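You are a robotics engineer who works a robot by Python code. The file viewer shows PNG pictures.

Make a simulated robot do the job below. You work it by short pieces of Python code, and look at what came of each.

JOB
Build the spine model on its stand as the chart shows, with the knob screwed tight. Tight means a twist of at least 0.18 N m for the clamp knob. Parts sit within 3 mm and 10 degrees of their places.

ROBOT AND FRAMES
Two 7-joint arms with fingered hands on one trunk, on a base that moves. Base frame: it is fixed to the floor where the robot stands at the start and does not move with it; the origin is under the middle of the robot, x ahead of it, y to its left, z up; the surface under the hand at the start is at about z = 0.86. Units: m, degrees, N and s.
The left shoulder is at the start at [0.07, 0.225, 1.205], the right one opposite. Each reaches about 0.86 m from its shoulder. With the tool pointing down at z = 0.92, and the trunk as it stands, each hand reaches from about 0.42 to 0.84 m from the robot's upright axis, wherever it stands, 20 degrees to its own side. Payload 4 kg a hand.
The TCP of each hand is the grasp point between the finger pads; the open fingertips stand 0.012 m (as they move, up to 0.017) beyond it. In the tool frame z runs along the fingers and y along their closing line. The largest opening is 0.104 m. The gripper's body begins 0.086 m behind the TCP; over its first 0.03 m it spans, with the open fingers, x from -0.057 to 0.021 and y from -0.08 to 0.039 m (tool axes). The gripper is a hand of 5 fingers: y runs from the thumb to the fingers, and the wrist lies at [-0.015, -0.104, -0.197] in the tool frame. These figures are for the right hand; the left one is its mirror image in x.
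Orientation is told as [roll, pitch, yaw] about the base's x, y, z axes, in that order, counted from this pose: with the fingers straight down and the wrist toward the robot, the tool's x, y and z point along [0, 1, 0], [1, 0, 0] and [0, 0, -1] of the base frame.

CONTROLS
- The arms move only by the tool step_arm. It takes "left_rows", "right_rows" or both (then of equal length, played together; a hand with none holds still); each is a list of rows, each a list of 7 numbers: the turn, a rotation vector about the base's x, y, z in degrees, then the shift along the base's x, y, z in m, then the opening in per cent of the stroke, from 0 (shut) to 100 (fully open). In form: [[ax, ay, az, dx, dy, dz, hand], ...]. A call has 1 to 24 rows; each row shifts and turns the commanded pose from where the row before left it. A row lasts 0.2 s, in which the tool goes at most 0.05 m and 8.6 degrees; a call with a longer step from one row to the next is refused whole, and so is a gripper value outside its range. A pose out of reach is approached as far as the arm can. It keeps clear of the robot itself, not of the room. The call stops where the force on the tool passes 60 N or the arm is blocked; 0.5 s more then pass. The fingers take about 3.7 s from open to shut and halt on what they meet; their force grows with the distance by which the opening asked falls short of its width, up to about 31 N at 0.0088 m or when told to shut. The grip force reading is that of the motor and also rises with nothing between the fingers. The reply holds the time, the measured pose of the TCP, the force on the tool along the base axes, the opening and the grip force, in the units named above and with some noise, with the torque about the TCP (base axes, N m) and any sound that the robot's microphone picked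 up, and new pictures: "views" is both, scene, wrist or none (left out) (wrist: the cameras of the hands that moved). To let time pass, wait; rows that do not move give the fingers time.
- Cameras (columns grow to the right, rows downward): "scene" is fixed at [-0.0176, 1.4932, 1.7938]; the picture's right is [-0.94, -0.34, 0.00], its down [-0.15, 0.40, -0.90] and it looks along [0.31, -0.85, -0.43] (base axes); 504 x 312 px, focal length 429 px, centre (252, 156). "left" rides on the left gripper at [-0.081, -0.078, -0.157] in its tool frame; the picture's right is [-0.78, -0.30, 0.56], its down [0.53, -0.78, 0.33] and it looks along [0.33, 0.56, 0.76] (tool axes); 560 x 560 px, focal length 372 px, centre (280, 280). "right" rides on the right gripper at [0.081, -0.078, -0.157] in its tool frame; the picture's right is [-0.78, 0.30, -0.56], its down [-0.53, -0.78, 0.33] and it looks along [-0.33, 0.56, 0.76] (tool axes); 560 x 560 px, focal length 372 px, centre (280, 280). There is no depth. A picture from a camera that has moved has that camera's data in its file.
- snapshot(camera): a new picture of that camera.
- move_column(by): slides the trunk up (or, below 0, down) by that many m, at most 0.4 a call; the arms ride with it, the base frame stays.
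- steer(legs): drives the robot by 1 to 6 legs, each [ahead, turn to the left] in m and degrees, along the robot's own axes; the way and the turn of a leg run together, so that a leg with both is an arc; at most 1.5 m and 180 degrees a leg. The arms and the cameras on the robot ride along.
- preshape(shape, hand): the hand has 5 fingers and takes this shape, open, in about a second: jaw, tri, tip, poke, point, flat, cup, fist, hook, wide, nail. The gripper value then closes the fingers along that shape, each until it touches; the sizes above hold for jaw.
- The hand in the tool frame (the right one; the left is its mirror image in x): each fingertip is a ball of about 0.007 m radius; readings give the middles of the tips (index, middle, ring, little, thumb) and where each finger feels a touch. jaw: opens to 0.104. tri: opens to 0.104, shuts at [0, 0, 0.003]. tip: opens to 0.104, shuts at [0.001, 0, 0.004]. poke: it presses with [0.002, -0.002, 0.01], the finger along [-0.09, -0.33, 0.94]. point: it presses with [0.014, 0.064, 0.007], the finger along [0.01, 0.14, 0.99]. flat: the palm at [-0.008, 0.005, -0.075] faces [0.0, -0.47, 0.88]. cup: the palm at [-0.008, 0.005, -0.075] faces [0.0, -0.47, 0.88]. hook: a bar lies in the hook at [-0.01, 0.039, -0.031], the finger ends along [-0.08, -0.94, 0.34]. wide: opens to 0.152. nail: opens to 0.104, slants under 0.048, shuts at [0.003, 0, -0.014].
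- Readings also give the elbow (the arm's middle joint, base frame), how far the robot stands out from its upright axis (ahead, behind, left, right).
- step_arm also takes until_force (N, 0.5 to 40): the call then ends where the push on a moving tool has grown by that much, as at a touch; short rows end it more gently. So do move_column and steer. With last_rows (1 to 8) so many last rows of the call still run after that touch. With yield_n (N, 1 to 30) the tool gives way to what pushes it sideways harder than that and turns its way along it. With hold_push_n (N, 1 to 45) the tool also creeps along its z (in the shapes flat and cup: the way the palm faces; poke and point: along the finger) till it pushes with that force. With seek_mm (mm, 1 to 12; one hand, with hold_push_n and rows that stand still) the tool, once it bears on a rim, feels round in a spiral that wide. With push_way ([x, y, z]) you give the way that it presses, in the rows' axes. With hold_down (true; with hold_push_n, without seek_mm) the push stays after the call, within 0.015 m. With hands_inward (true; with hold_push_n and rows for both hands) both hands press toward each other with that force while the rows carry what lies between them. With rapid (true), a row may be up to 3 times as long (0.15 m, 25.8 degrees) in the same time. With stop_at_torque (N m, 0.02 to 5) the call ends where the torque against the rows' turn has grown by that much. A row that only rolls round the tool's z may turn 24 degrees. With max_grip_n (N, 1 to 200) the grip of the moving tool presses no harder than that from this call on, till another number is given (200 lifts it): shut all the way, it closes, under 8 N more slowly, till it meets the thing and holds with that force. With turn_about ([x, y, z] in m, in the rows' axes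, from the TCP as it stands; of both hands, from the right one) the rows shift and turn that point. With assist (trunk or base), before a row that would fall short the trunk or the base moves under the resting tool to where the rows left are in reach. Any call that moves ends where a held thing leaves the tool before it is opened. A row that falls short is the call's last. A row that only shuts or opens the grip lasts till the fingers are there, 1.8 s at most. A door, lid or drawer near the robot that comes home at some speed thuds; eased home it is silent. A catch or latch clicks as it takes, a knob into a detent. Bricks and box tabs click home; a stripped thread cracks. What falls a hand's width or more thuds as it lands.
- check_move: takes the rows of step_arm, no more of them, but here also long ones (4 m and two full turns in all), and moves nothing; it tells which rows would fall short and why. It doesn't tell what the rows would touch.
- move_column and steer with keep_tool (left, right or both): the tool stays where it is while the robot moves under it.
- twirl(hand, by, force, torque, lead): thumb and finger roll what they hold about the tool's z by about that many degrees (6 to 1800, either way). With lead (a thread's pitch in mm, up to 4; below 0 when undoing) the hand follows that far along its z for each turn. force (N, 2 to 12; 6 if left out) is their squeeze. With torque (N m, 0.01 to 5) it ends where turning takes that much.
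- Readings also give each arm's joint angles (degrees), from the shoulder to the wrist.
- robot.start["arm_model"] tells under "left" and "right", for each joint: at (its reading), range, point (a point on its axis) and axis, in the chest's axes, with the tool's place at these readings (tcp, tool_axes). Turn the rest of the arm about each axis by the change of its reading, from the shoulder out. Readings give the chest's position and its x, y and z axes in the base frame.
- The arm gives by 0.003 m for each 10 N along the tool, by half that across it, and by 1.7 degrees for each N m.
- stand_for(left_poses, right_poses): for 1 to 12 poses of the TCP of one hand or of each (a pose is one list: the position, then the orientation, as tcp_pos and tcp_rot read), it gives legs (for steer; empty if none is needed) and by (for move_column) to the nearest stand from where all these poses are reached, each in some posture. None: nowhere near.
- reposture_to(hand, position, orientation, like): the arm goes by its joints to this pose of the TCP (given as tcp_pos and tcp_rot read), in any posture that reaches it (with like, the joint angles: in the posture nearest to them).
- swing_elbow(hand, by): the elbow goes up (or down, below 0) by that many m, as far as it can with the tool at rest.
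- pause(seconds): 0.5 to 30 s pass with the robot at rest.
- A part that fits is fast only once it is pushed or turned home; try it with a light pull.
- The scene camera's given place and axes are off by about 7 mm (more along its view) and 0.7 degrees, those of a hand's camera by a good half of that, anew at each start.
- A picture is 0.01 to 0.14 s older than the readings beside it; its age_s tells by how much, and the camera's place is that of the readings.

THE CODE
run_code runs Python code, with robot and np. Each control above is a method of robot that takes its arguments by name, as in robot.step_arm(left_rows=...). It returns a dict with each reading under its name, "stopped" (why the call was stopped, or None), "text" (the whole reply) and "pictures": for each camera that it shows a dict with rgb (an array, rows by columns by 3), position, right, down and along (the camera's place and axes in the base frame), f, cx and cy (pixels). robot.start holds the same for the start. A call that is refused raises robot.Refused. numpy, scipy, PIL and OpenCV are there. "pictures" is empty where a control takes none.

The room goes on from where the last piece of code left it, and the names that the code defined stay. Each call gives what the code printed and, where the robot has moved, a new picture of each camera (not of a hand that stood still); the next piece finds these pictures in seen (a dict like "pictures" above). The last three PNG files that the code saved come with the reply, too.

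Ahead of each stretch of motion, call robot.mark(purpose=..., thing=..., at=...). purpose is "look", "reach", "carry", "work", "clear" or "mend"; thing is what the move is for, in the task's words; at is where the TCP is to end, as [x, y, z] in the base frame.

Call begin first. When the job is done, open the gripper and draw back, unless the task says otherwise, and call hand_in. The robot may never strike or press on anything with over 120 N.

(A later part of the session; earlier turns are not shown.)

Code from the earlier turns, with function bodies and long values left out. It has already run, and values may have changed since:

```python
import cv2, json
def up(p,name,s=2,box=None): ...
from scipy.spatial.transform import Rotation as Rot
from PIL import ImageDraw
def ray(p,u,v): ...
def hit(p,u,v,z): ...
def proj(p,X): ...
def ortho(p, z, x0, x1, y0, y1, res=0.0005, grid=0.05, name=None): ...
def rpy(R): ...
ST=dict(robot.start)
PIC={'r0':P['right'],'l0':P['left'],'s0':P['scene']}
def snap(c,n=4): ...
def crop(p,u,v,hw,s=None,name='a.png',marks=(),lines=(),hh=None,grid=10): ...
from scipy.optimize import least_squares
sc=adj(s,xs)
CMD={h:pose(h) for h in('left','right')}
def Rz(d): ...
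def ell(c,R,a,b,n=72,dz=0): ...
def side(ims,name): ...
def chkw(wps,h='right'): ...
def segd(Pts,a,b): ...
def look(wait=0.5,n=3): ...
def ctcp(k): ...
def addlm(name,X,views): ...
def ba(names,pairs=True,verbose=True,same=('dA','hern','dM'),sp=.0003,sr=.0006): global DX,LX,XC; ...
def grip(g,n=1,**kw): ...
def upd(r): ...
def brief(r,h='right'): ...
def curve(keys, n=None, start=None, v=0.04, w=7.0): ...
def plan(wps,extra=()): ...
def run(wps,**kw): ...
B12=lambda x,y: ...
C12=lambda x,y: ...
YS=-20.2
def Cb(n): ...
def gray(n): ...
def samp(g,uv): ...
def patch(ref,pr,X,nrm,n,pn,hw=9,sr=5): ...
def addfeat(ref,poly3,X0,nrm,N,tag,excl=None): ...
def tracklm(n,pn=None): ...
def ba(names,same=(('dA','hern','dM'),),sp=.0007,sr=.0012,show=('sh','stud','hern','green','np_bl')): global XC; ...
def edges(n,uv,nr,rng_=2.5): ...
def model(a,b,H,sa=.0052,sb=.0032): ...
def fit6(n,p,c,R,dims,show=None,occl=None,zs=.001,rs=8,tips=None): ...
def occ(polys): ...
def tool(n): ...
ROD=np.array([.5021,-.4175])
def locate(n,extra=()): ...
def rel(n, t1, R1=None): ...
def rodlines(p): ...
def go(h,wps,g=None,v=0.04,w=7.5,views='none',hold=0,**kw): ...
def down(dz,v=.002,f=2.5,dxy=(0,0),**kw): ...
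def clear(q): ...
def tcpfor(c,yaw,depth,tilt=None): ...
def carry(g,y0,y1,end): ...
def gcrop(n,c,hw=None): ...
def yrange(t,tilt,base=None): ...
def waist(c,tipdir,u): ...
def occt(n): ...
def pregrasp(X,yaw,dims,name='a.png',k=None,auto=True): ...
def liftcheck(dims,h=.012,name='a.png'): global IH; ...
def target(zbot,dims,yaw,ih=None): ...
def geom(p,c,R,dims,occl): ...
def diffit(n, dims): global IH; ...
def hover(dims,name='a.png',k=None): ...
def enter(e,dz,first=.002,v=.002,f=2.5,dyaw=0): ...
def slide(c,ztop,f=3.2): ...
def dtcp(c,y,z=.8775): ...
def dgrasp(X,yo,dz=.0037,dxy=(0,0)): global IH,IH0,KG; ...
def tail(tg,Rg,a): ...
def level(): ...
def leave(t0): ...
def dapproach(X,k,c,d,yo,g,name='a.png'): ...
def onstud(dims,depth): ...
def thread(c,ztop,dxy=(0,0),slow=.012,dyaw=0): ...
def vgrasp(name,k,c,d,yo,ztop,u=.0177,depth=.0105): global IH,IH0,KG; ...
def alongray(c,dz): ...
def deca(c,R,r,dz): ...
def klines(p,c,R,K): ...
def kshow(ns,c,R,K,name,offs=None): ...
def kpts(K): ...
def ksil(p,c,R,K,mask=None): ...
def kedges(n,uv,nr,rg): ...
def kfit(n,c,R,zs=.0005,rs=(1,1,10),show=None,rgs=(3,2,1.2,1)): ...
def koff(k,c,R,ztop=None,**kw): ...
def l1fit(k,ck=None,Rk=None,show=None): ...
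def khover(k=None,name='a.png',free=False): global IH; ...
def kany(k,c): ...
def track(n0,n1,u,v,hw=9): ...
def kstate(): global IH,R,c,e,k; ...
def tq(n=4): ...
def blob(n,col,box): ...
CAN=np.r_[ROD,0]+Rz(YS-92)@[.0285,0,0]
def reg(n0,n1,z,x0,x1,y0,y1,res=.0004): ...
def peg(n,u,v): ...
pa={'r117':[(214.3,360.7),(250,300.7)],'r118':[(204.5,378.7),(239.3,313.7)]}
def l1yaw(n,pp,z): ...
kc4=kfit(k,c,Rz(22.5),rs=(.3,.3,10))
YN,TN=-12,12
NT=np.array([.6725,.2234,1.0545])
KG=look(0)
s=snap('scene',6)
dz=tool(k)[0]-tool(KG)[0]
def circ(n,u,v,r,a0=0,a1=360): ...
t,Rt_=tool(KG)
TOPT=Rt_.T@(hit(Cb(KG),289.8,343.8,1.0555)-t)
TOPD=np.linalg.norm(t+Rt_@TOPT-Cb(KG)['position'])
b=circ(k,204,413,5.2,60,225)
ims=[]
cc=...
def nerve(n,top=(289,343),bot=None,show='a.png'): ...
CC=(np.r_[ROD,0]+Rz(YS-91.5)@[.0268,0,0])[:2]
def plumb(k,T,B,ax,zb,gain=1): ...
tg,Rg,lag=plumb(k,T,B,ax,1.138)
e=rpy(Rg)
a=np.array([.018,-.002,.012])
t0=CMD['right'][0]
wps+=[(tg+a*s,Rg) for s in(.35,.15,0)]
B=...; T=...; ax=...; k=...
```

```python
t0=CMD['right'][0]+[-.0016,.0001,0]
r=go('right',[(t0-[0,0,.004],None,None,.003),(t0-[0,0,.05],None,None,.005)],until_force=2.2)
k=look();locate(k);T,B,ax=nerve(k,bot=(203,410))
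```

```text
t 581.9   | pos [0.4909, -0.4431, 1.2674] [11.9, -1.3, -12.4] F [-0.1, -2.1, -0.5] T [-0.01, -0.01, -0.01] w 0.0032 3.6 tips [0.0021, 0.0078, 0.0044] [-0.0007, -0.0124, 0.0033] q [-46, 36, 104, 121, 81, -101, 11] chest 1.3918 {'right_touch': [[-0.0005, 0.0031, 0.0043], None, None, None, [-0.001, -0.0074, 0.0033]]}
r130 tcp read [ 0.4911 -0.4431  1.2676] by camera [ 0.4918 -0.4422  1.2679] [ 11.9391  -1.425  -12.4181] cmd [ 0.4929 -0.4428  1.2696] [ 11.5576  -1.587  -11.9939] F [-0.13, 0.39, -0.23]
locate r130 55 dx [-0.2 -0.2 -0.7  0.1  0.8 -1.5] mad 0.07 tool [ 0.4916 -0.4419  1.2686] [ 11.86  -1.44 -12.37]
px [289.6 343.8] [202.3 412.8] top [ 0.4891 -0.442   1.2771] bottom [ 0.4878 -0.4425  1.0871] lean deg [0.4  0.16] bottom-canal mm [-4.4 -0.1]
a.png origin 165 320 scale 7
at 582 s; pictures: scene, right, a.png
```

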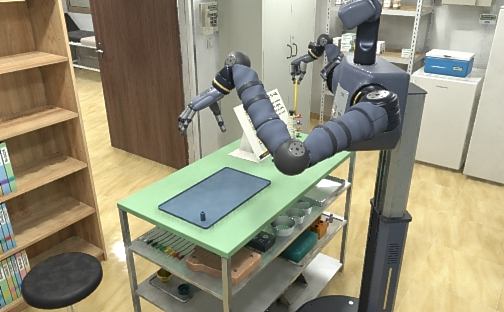

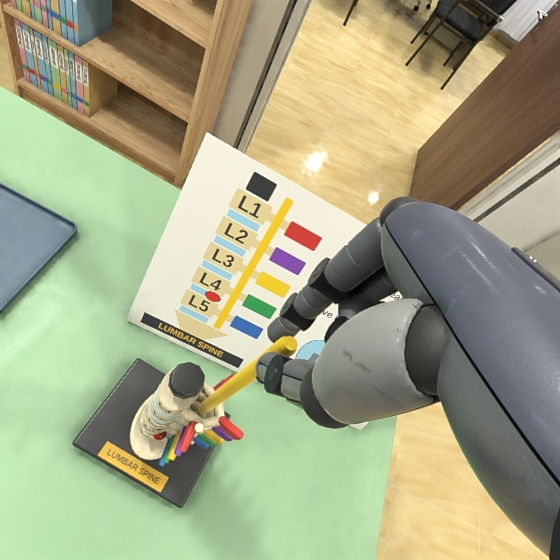

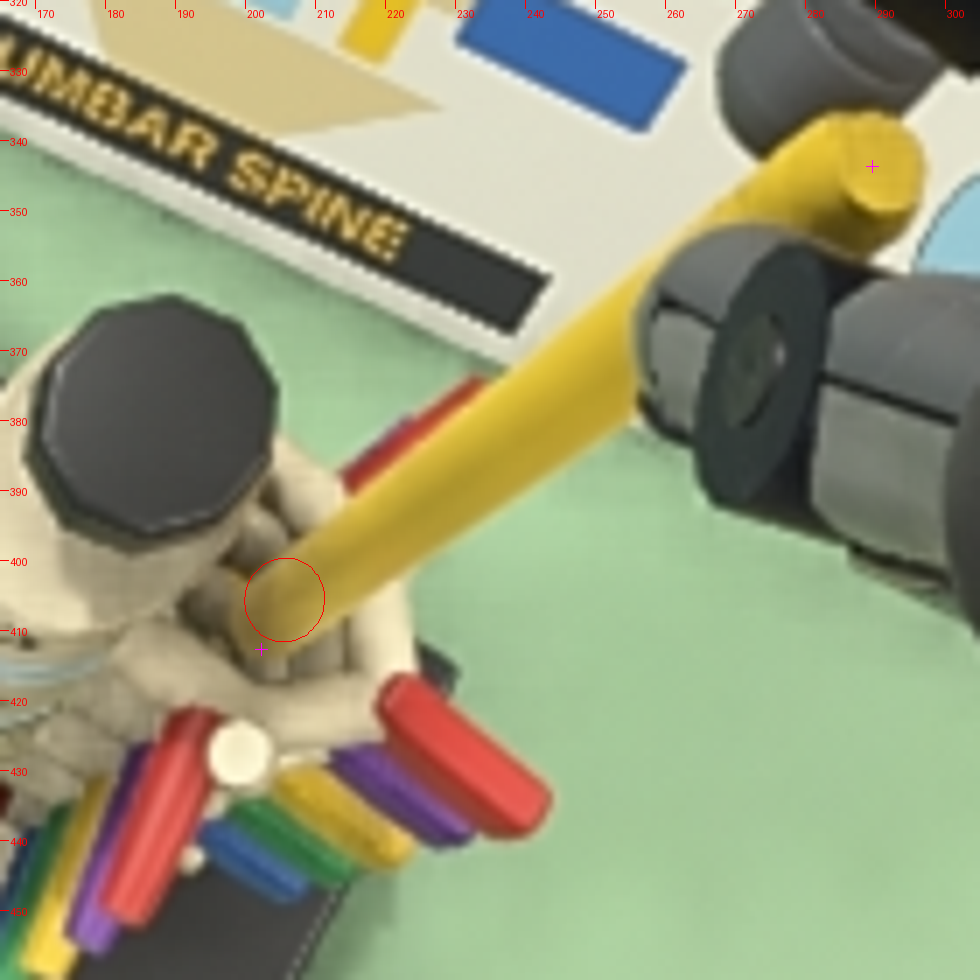

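```python
t0=CMD['right'][0]+[.001,0,0]
r=go('right',[(t0-[0,0,.004],None,None,.003),(t0-[0,0,.139],None,None,.0065)],until_force=2.5)
k=look();locate(k);t,Rt_=tool(k);t9,R9=tool('r129')
for nm,P in(('top',[.493,-.4415,1.3279]),('bottom',[.494,-.4418,1.1379])):
    Q=t+Rt_@R9.T@(np.array(P)-t9);print(nm,Q,((Q[:2]-CC)*1000).round(1))
side([crop(PIC[n],245,375,70,5,None,lines=[np.array([[289.6,343.7],[202.5,409.5]])]) for n in('r129',k)],'a.png')
```

```text
t 588.6   | pos [0.4948, -0.4422, 1.1285] [11.9, -1.3, -12.4] F [-0.4, -0.2, -0.2] T [-0.01, 0.0, 0.01] w 0.0039 3.1 tips [0.0021, 0.0078, 0.0044] [-0.0008, -0.0117, 0.0037] q [-40, 20, 86, 121, 68, -86, -3] chest 1.3918 {'right_touch': [[0.0002, 0.003, 0.0041], None, None, None, [-0.0006, -0.0062, 0.0034]]}
r131 tcp read [ 0.4947 -0.4423  1.1288] by camera [ 0.495  -0.4419  1.1303] [ 11.7852  -1.4287 -12.4361] cmd [ 0.4939 -0.4428  1.1306] [ 11.5576  -1.587  -11.9939] F [-0.27, 0.25, -0.33]
locate r131 56 dx [-0.1 -0.2 -0.3 -0.4 -0.7 -0.8] mad 0.07 tool [ 0.495  -0.4416  1.1304] [ 11.78  -1.38 -12.39]
top [ 0.4926 -0.4416  1.139 ] [0.4 0.8]
bottom [ 0.4937 -0.442   0.949 ] [1.5 0.4]
at 589 s; pictures: scene, right, a.png
```

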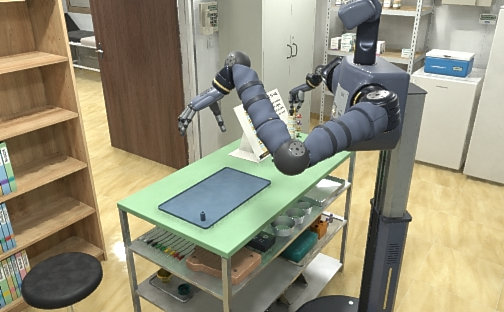

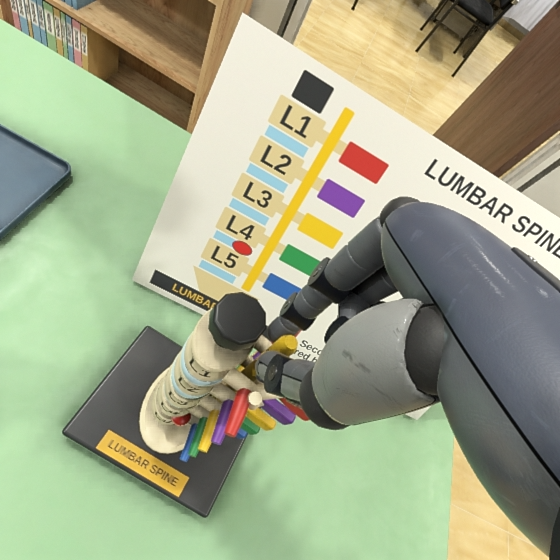

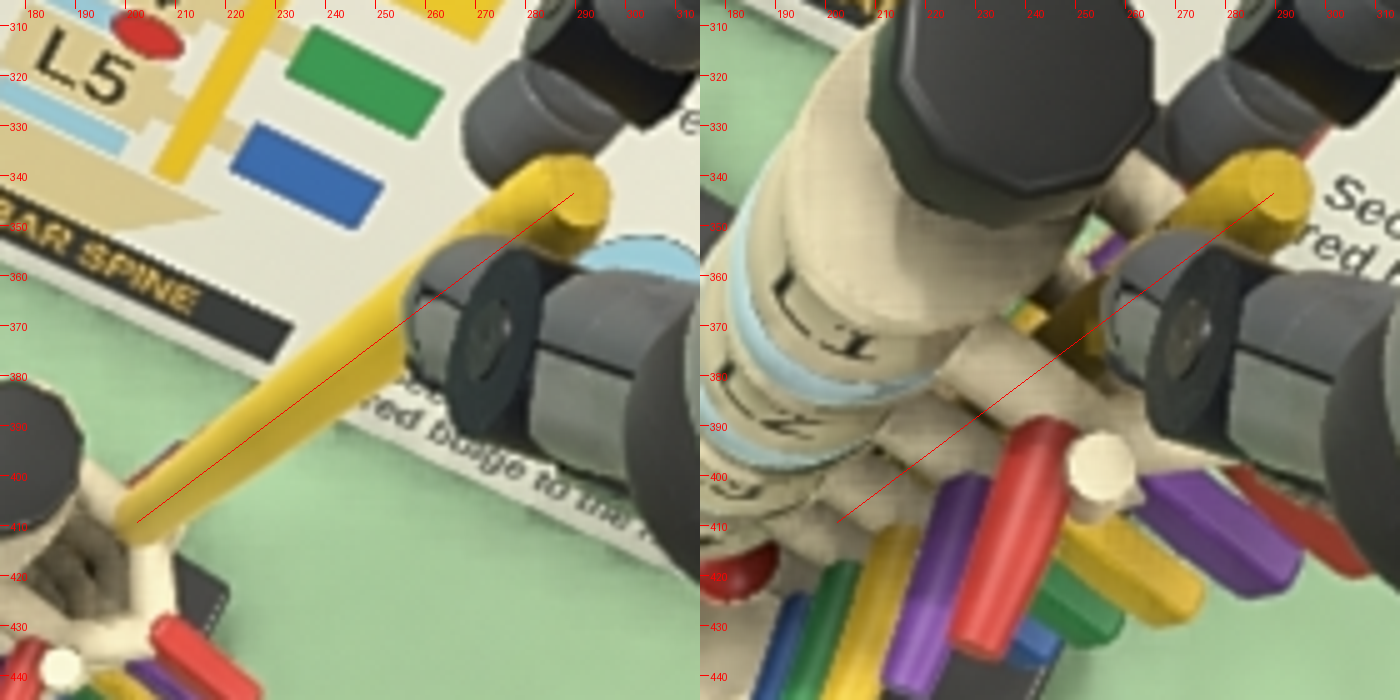

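```python
t0=CMD['right'][0]+[-.0003,-.0003,0]
r=go('right',[(t0-[0,0,.006],None,None,.002),(t0-[0,0,.0135],None,None,.0008)],until_force=2.0)
k=look();locate(k);t,Rt_=tool(k)
for nm,P in(('top',[.493,-.4415,1.3279]),('bottom',[.494,-.4418,1.1379])):
    Q=t+Rt_@R9.T@(np.array(P)-t9);print(nm,Q,((Q[:2]-CC)*1000).round(1))
side([crop(PIC[n],265,360,50,7,None,lines=[np.array([[289.6,343.7],[202.5,409.5]])]) for n in('r131',k)],'a.png')
```

```text
t 592.2 STOP: stopped in row 13 (right hand): the force on the tool changed by as much as was asked; the commanded pose now  | pos [0.4948, -0.4416, 1.1198] [11.9, -1.3, -12.4] F [-0.3, -0.6, 1.4] T [0.0, -0.01, 0.02] w 0.004 4.1 tips [0.0021, 0.0078, 0.0044] [0.0002, -0.0118, 0.0025] q [-40, 19, 84, 120, 68, -85, -4] chest 1.3918 {'right_touch': [[0.0011, 0.003, 0.0044], None, None, None, [-0.0016, -0.0058, 0.0026]], 'stopped in row 13 (right hand)': "the force on the tool changed by as much as was asked; the commanded pose now lies on the row's line, as far along as the tool got"}
r132 tcp read [ 0.4927 -0.4435  1.1203] by camera [ 0.4929 -0.4424  1.1209] [ 11.9018  -1.3717 -12.3334] cmd [ 0.4936 -0.4431  1.1198] [ 11.5576  -1.587  -11.9939] F [0.13, 0.0, 1.32]
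locate r132 53 dx [ 0.3 -0.2  0.5 -0.5  1.  -0.4] mad 0.07 tool [ 0.4932 -0.4429  1.1207] [ 11.84  -1.37 -12.35]
top [ 0.4908 -0.443   1.1293] [-1.3 -0.6]
bottom [ 0.4919 -0.4432  0.9393] [-0.3 -0.8]
at 593 s; pictures: scene, right, a.png
```

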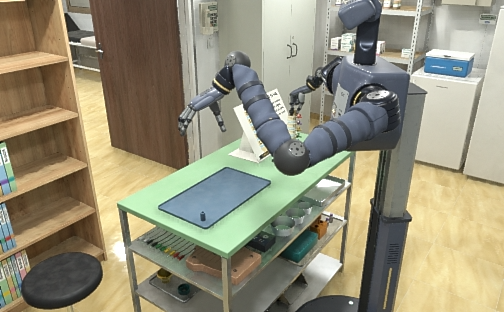

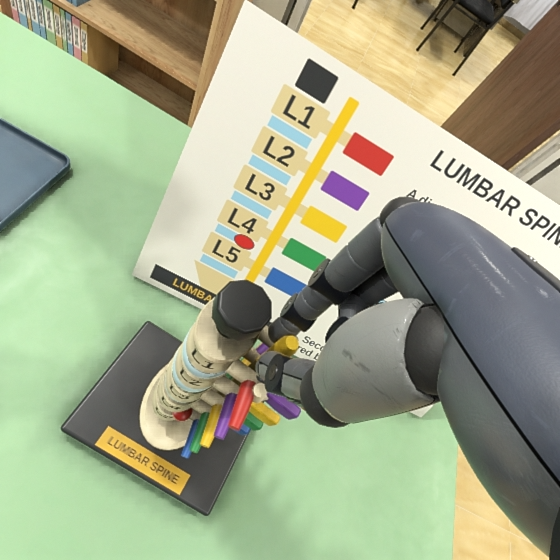

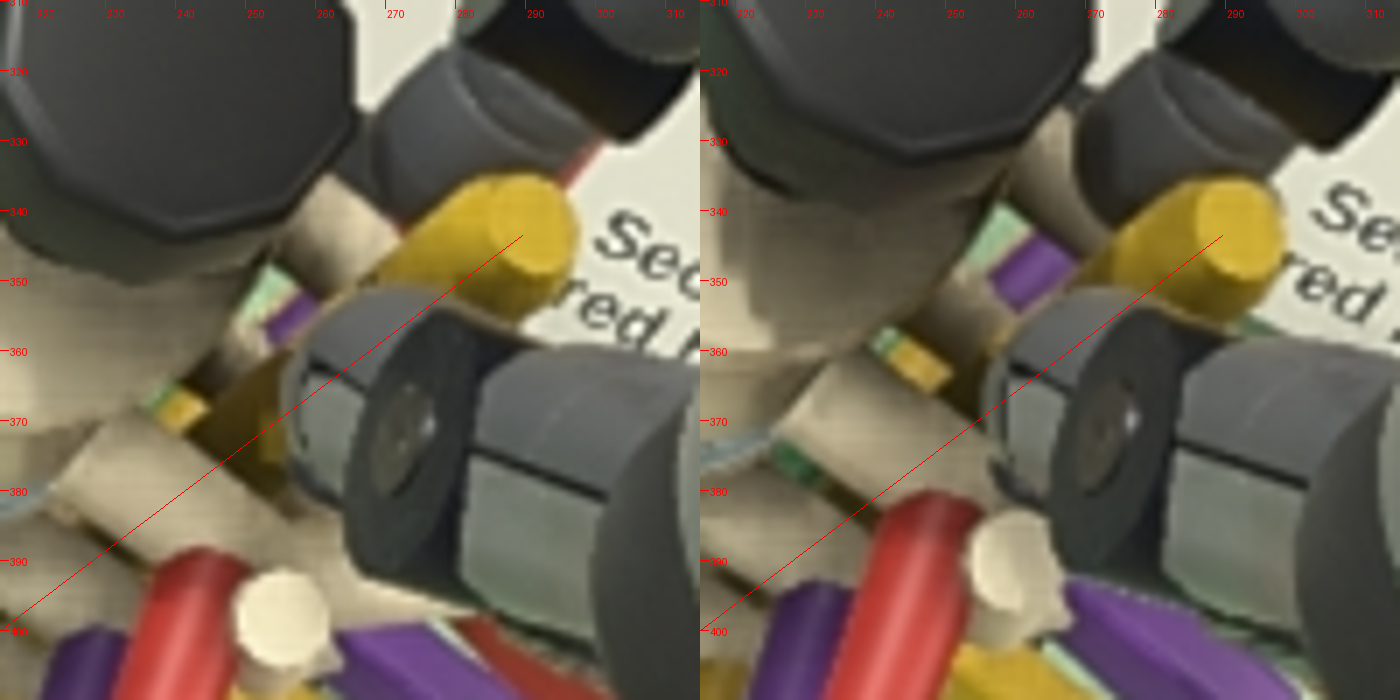

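```python
robot.mark(purpose='clear',thing='nerve rod',at=[.52,-.47,1.22])
r=grip(19)
t0,Rc=CMD['right'];r=go('right',[(t0+[0,0,.004],None,None,.004),(t0+[0,-.001,.024],None,None,.007),(t0+[.006,-.012,.045],None,30,.013)])
k=look(1.0);locate(k)
kfit(k,kc4[0],kc4[1],rs=(.3,.3,10))
crop(PIC[k],215,375,90,6,'a.png',lines=[proj(Cb(k),ell(np.r_[CC,1.1293],np.eye(3),.0036,.0036))],grid=20)
```

```text
t 594.1   | pos [0.4936, -0.4421, 1.1199] [11.9, -1.3, -12.4] F [-0.12, -0.05, 0.33] T [-0.02, 0.01, -0.02] w 0.0187 0.1 tips [-0.0003, 0.0168, 0.0043] [-0.0001, -0.0179, 0.0029] q [-40, 19, 85, 120, 68, -85, -4] chest 1.3918 {}
t 595.7   | pos [0.5013, -0.4541, 1.1662] [11.9, -1.3, -12.4] F [1.1, 0.8, -0.3] T [-0.01, -0.02, 0.0] w 0.0281 0.0 tips [-0.0006, 0.0227, 0.0038] [-0.0004, -0.0222, 0.0025] q [-42, 25, 90, 119, 71, -90, 0] chest 1.3918 {}
r133 tcp read [ 0.501  -0.4537  1.166 ] by camera [ 0.5013 -0.4522  1.1654] [ 11.9837  -1.4137 -12.3561] cmd [ 0.4996 -0.4551  1.1648] [ 11.5576  -1.587  -11.9939] F [0.12, -0.16, 0.23]
locate r133 57 dx [ 0.9  0.3  0.3 -1.   1.9 -1.5] mad 0.07 tool [ 0.5012 -0.4537  1.1655] [ 11.83  -1.4  -12.36]
knob r133 [ 0.5022 -0.4177  1.1336] [-0.1 -0.1 24.3] axis [-0.002  0.002  1.   ] n 75 mad 0.1
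a.png origin 125 285 scale 6
at 597 s; pictures: scene, right, a.png
```

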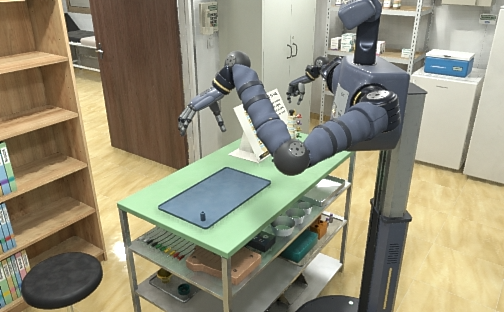

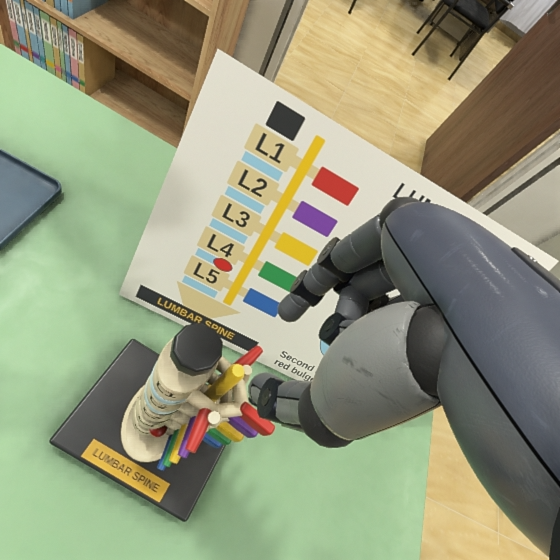

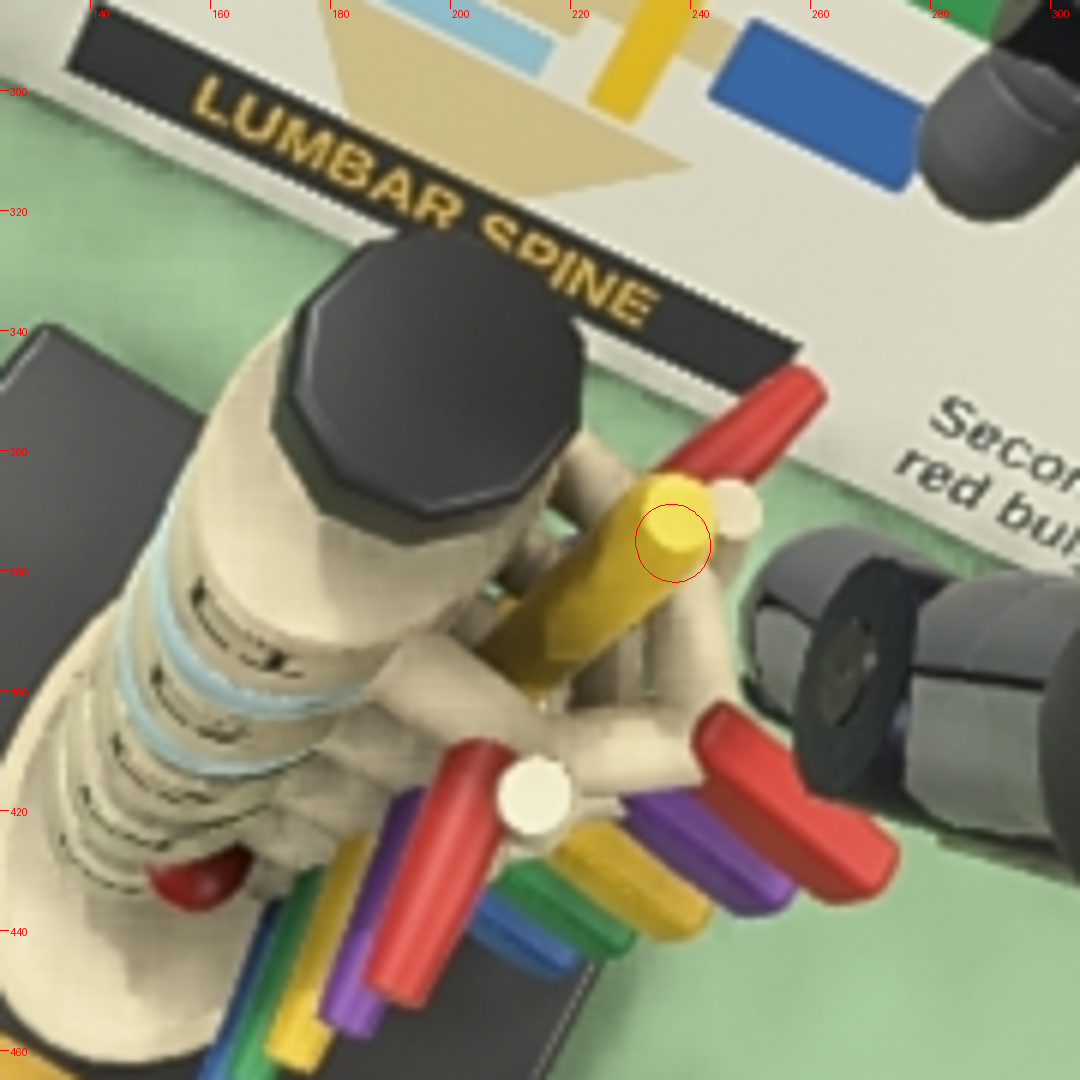

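```python
def instand(X):return (Rz(YS).T@(np.array(X)-np.r_[ROD+[.0002,-.0002],0]))[:2]*1000
tp=circ(k,238,370.5,6.3,-120,60);X=hit(Cb(k),*tp[:2],1.1293);print(tp,X,instand(X))
l1yaw(k,[(214,417.5),(246.7,370)],1.1045);l1yaw('r117',pa['r117'],1.1045)
for i in range(3):
    PIC['tmp']=snap('right',1);print(circ('tmp',238,370.5,6.3,-120,60))
p=dict(PIC[k]);p['rgb']=(255*(p['rgb']/255.)**.7).astype('uint8');v=np.cross(X-Cb(k)['position'],[0,0,1]);v/=np.linalg.norm(v)
crop(p,215,395,45,11,'a.png',lines=[proj(Cb(k),np.array([X+s*v*.005-[0,0,.003],X+s*v*.005-[0,0,.19]])) for s in(-1,1)])
I=ortho(Cb(k),1.096,.455,.525,-.48,-.41,.0001,grid=.01);D=ImageDraw.Draw(I)
for cc,col in((X,(255,0,0)),(np.r_[ROD,0]+Rz(YS-90)@[.0268,0,0],(0,0,255))):
    q=ell(cc,np.eye(3),.005,.005);D.line([((-.41-b_)/.0001,(.525-a_)/.0001) for a_,b_,_ in q],fill=col)
I.save('b.png')
```

```text
[236.1882 372.4827   8.5415] [ 0.4937 -0.4416  1.1293] [  0.1853 -25.3581]
r133 peg line -6.34 mid dir -4.07 r 32.5 span 35.6
r117 peg line -6.71 mid dir -4.29 r 32.0 span 35.5
[236.1726 372.4801   8.5578]
[236.19   372.4721   8.5307]
[236.1968 372.4467   8.5054]
a.png origin 170 350 scale 11
at 597 s; pictures: a.png, b.png
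```

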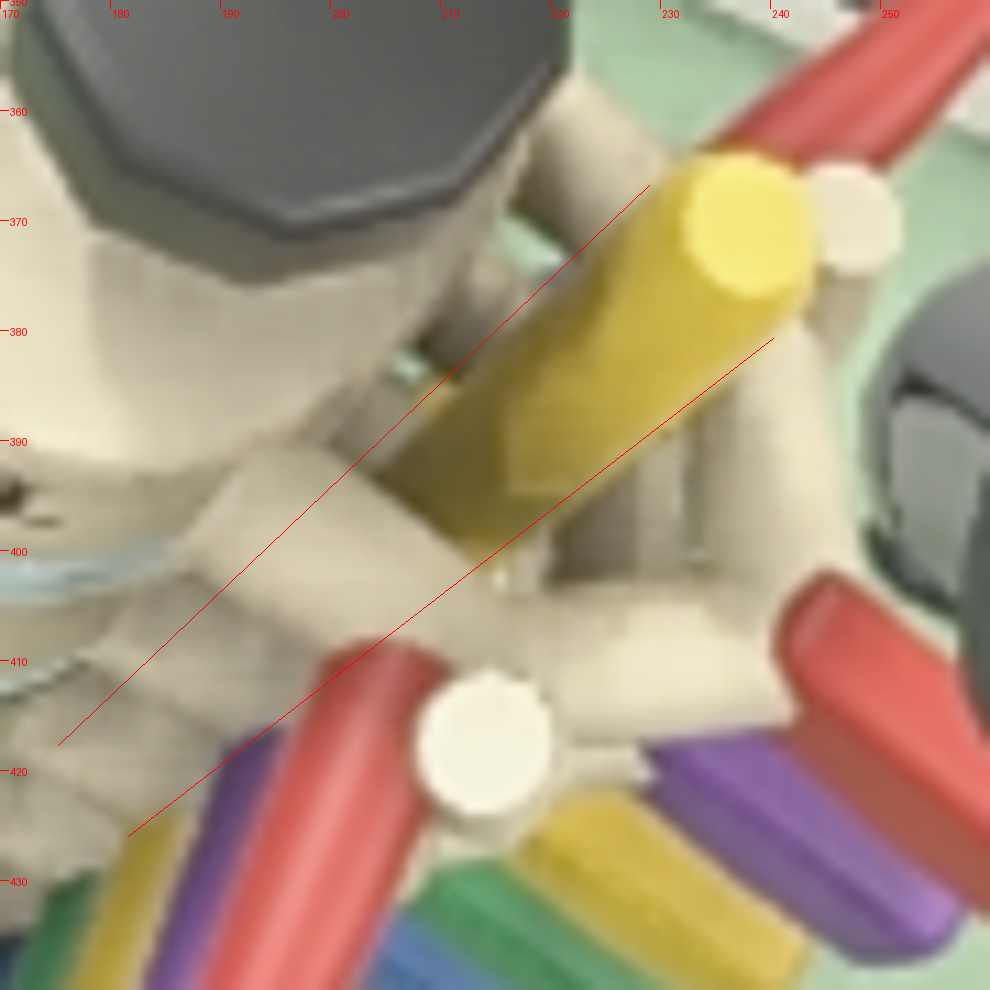

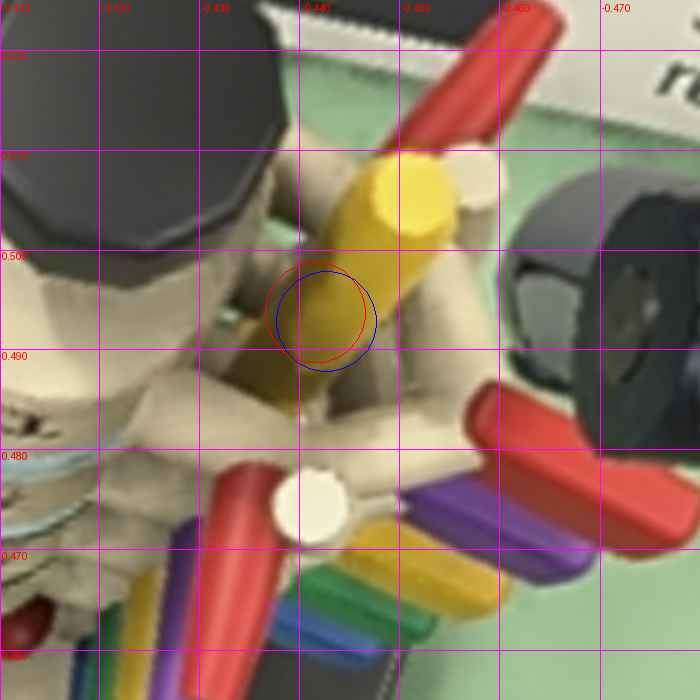

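```python
wps=curve([([.495,-.485,1.205],-8,10),([.47,-.54,1.25],0,6)]);print(chkw(wps))
robot.mark(purpose='clear',thing='spine model',at=[.47,-.54,1.25])
r=run([(p,R_,100) for p,R_ in wps],hold=1)
k=look();locate(k);kfit(k,kc4[0],kc4[1],rs=(.3,.3,10))
uv=proj(Cb(k),np.r_[ROD,1.03]);crop(PIC[k],*uv,90,6,'a.png',marks=[proj(Cb(k),[.495,-.4422,1.1293])],grid=20)
up(snap('scene'),'b.png',2)
```

```text
every row is in reach
t 598.3   | pos [0.4694, -0.5387, 1.2462] [6.3, -0.2, -0.4] F [-0.2, 0.2, -0.3] T [-0.01, 0.04, 0.01] w 0.0963 0.1 tips [-0.0001, 0.0568, 0.0023] [-0.0004, -0.0593, 0.0022] q [-51, 38, 107, 101, 83, -101, -19] chest 1.3918 {}
r134 tcp read [ 0.4692 -0.5384  1.2461] by camera [ 0.4696 -0.5388  1.2483] [ 6.1909 -0.2713 -0.5055] cmd [ 0.47 -0.54  1.25] [6. 0. 0.] F [0.72, 0.61, 0.06]
locate r134 60 dx [-1.3  0.1 -0.5 -0.8 -0.9 -1. ] mad 0.08 tool [ 0.4687 -0.5376  1.2479] [ 6.19 -0.19 -0.46]
knob r134 [ 0.5024 -0.4173  1.1333] [-0.2 -0.1 24. ] axis [-0.003  0.003  1.   ] n 57 mad 0.1
a.png origin -14 224 scale 6
at 602 s; pictures: scene, right, a.png, b.png
```

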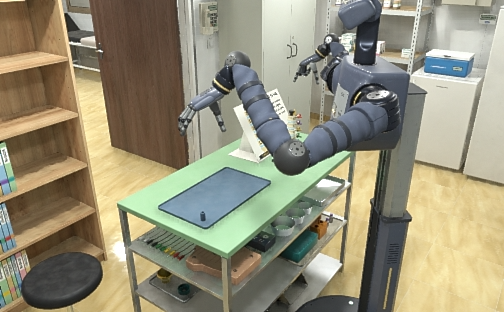

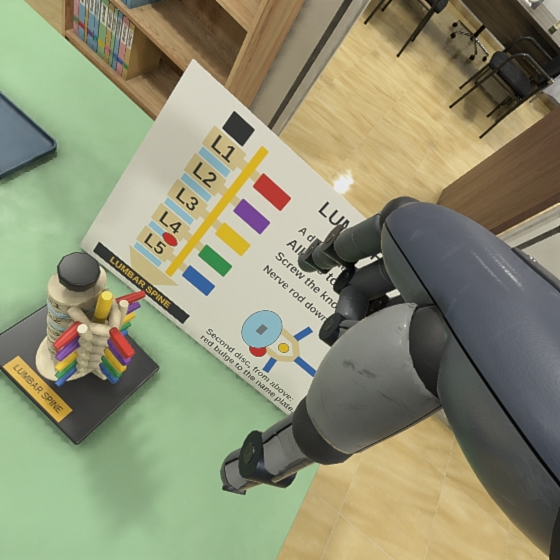

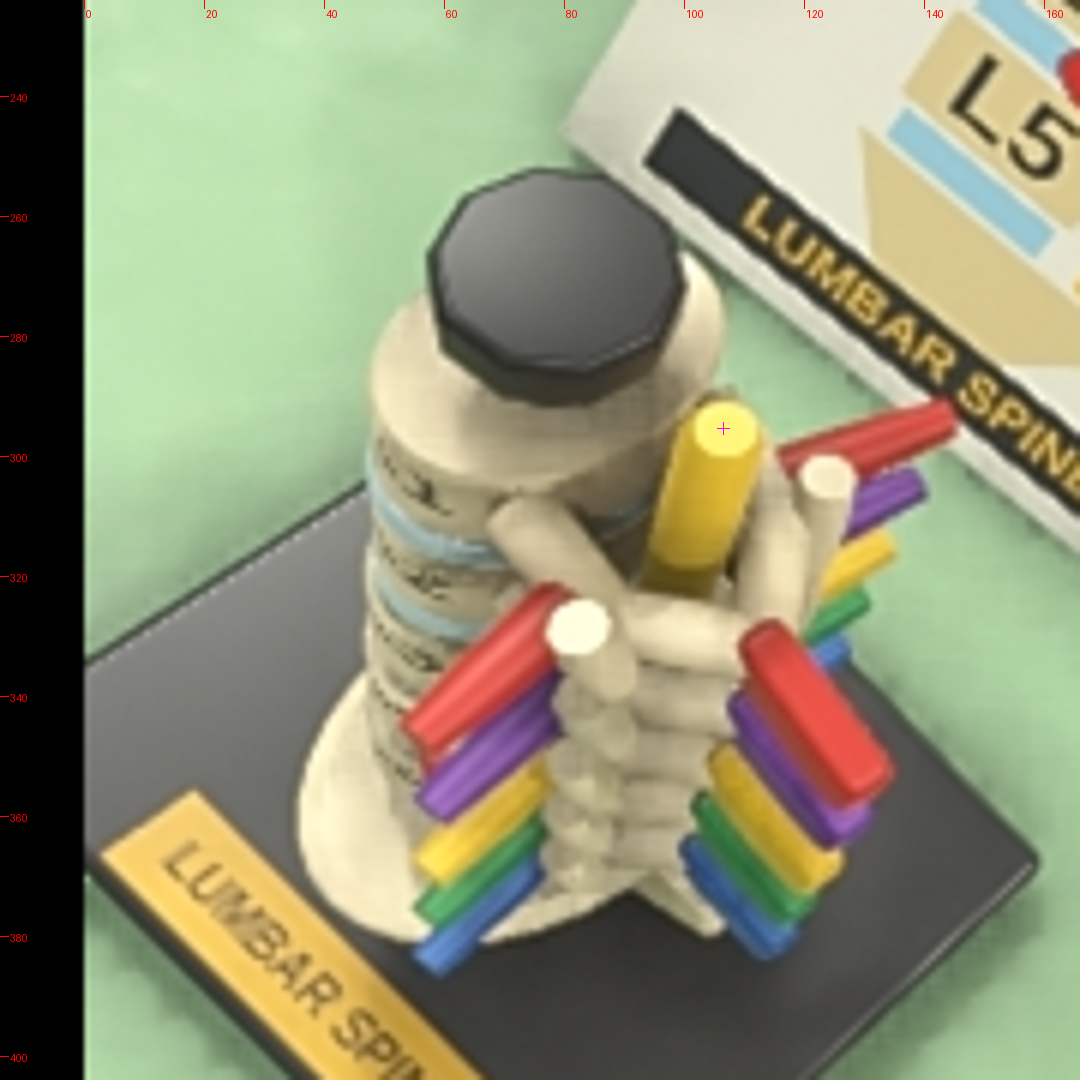

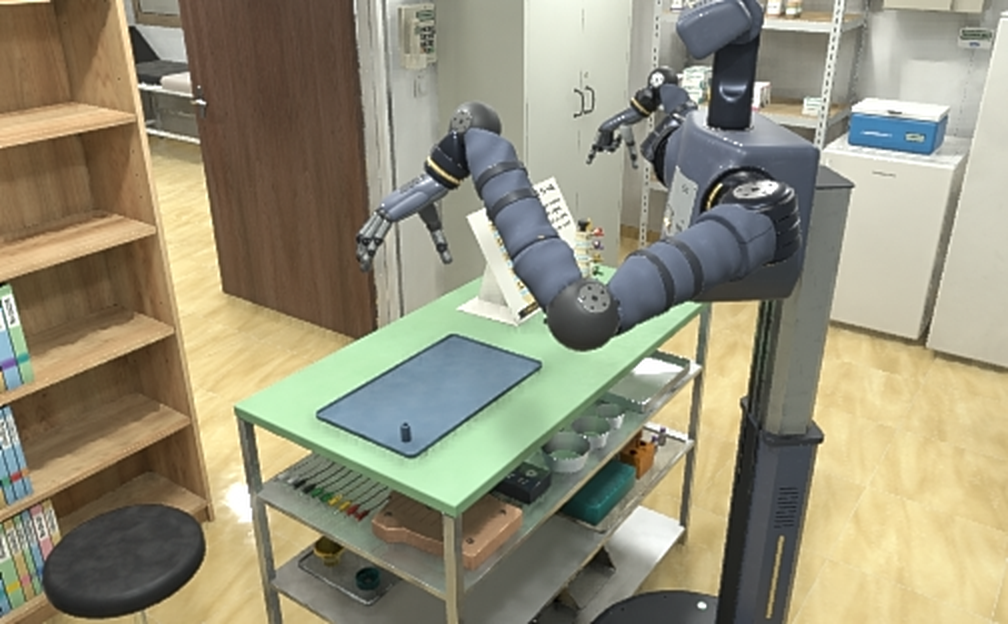

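Request:
hand_in()

```text
Handed in.
```

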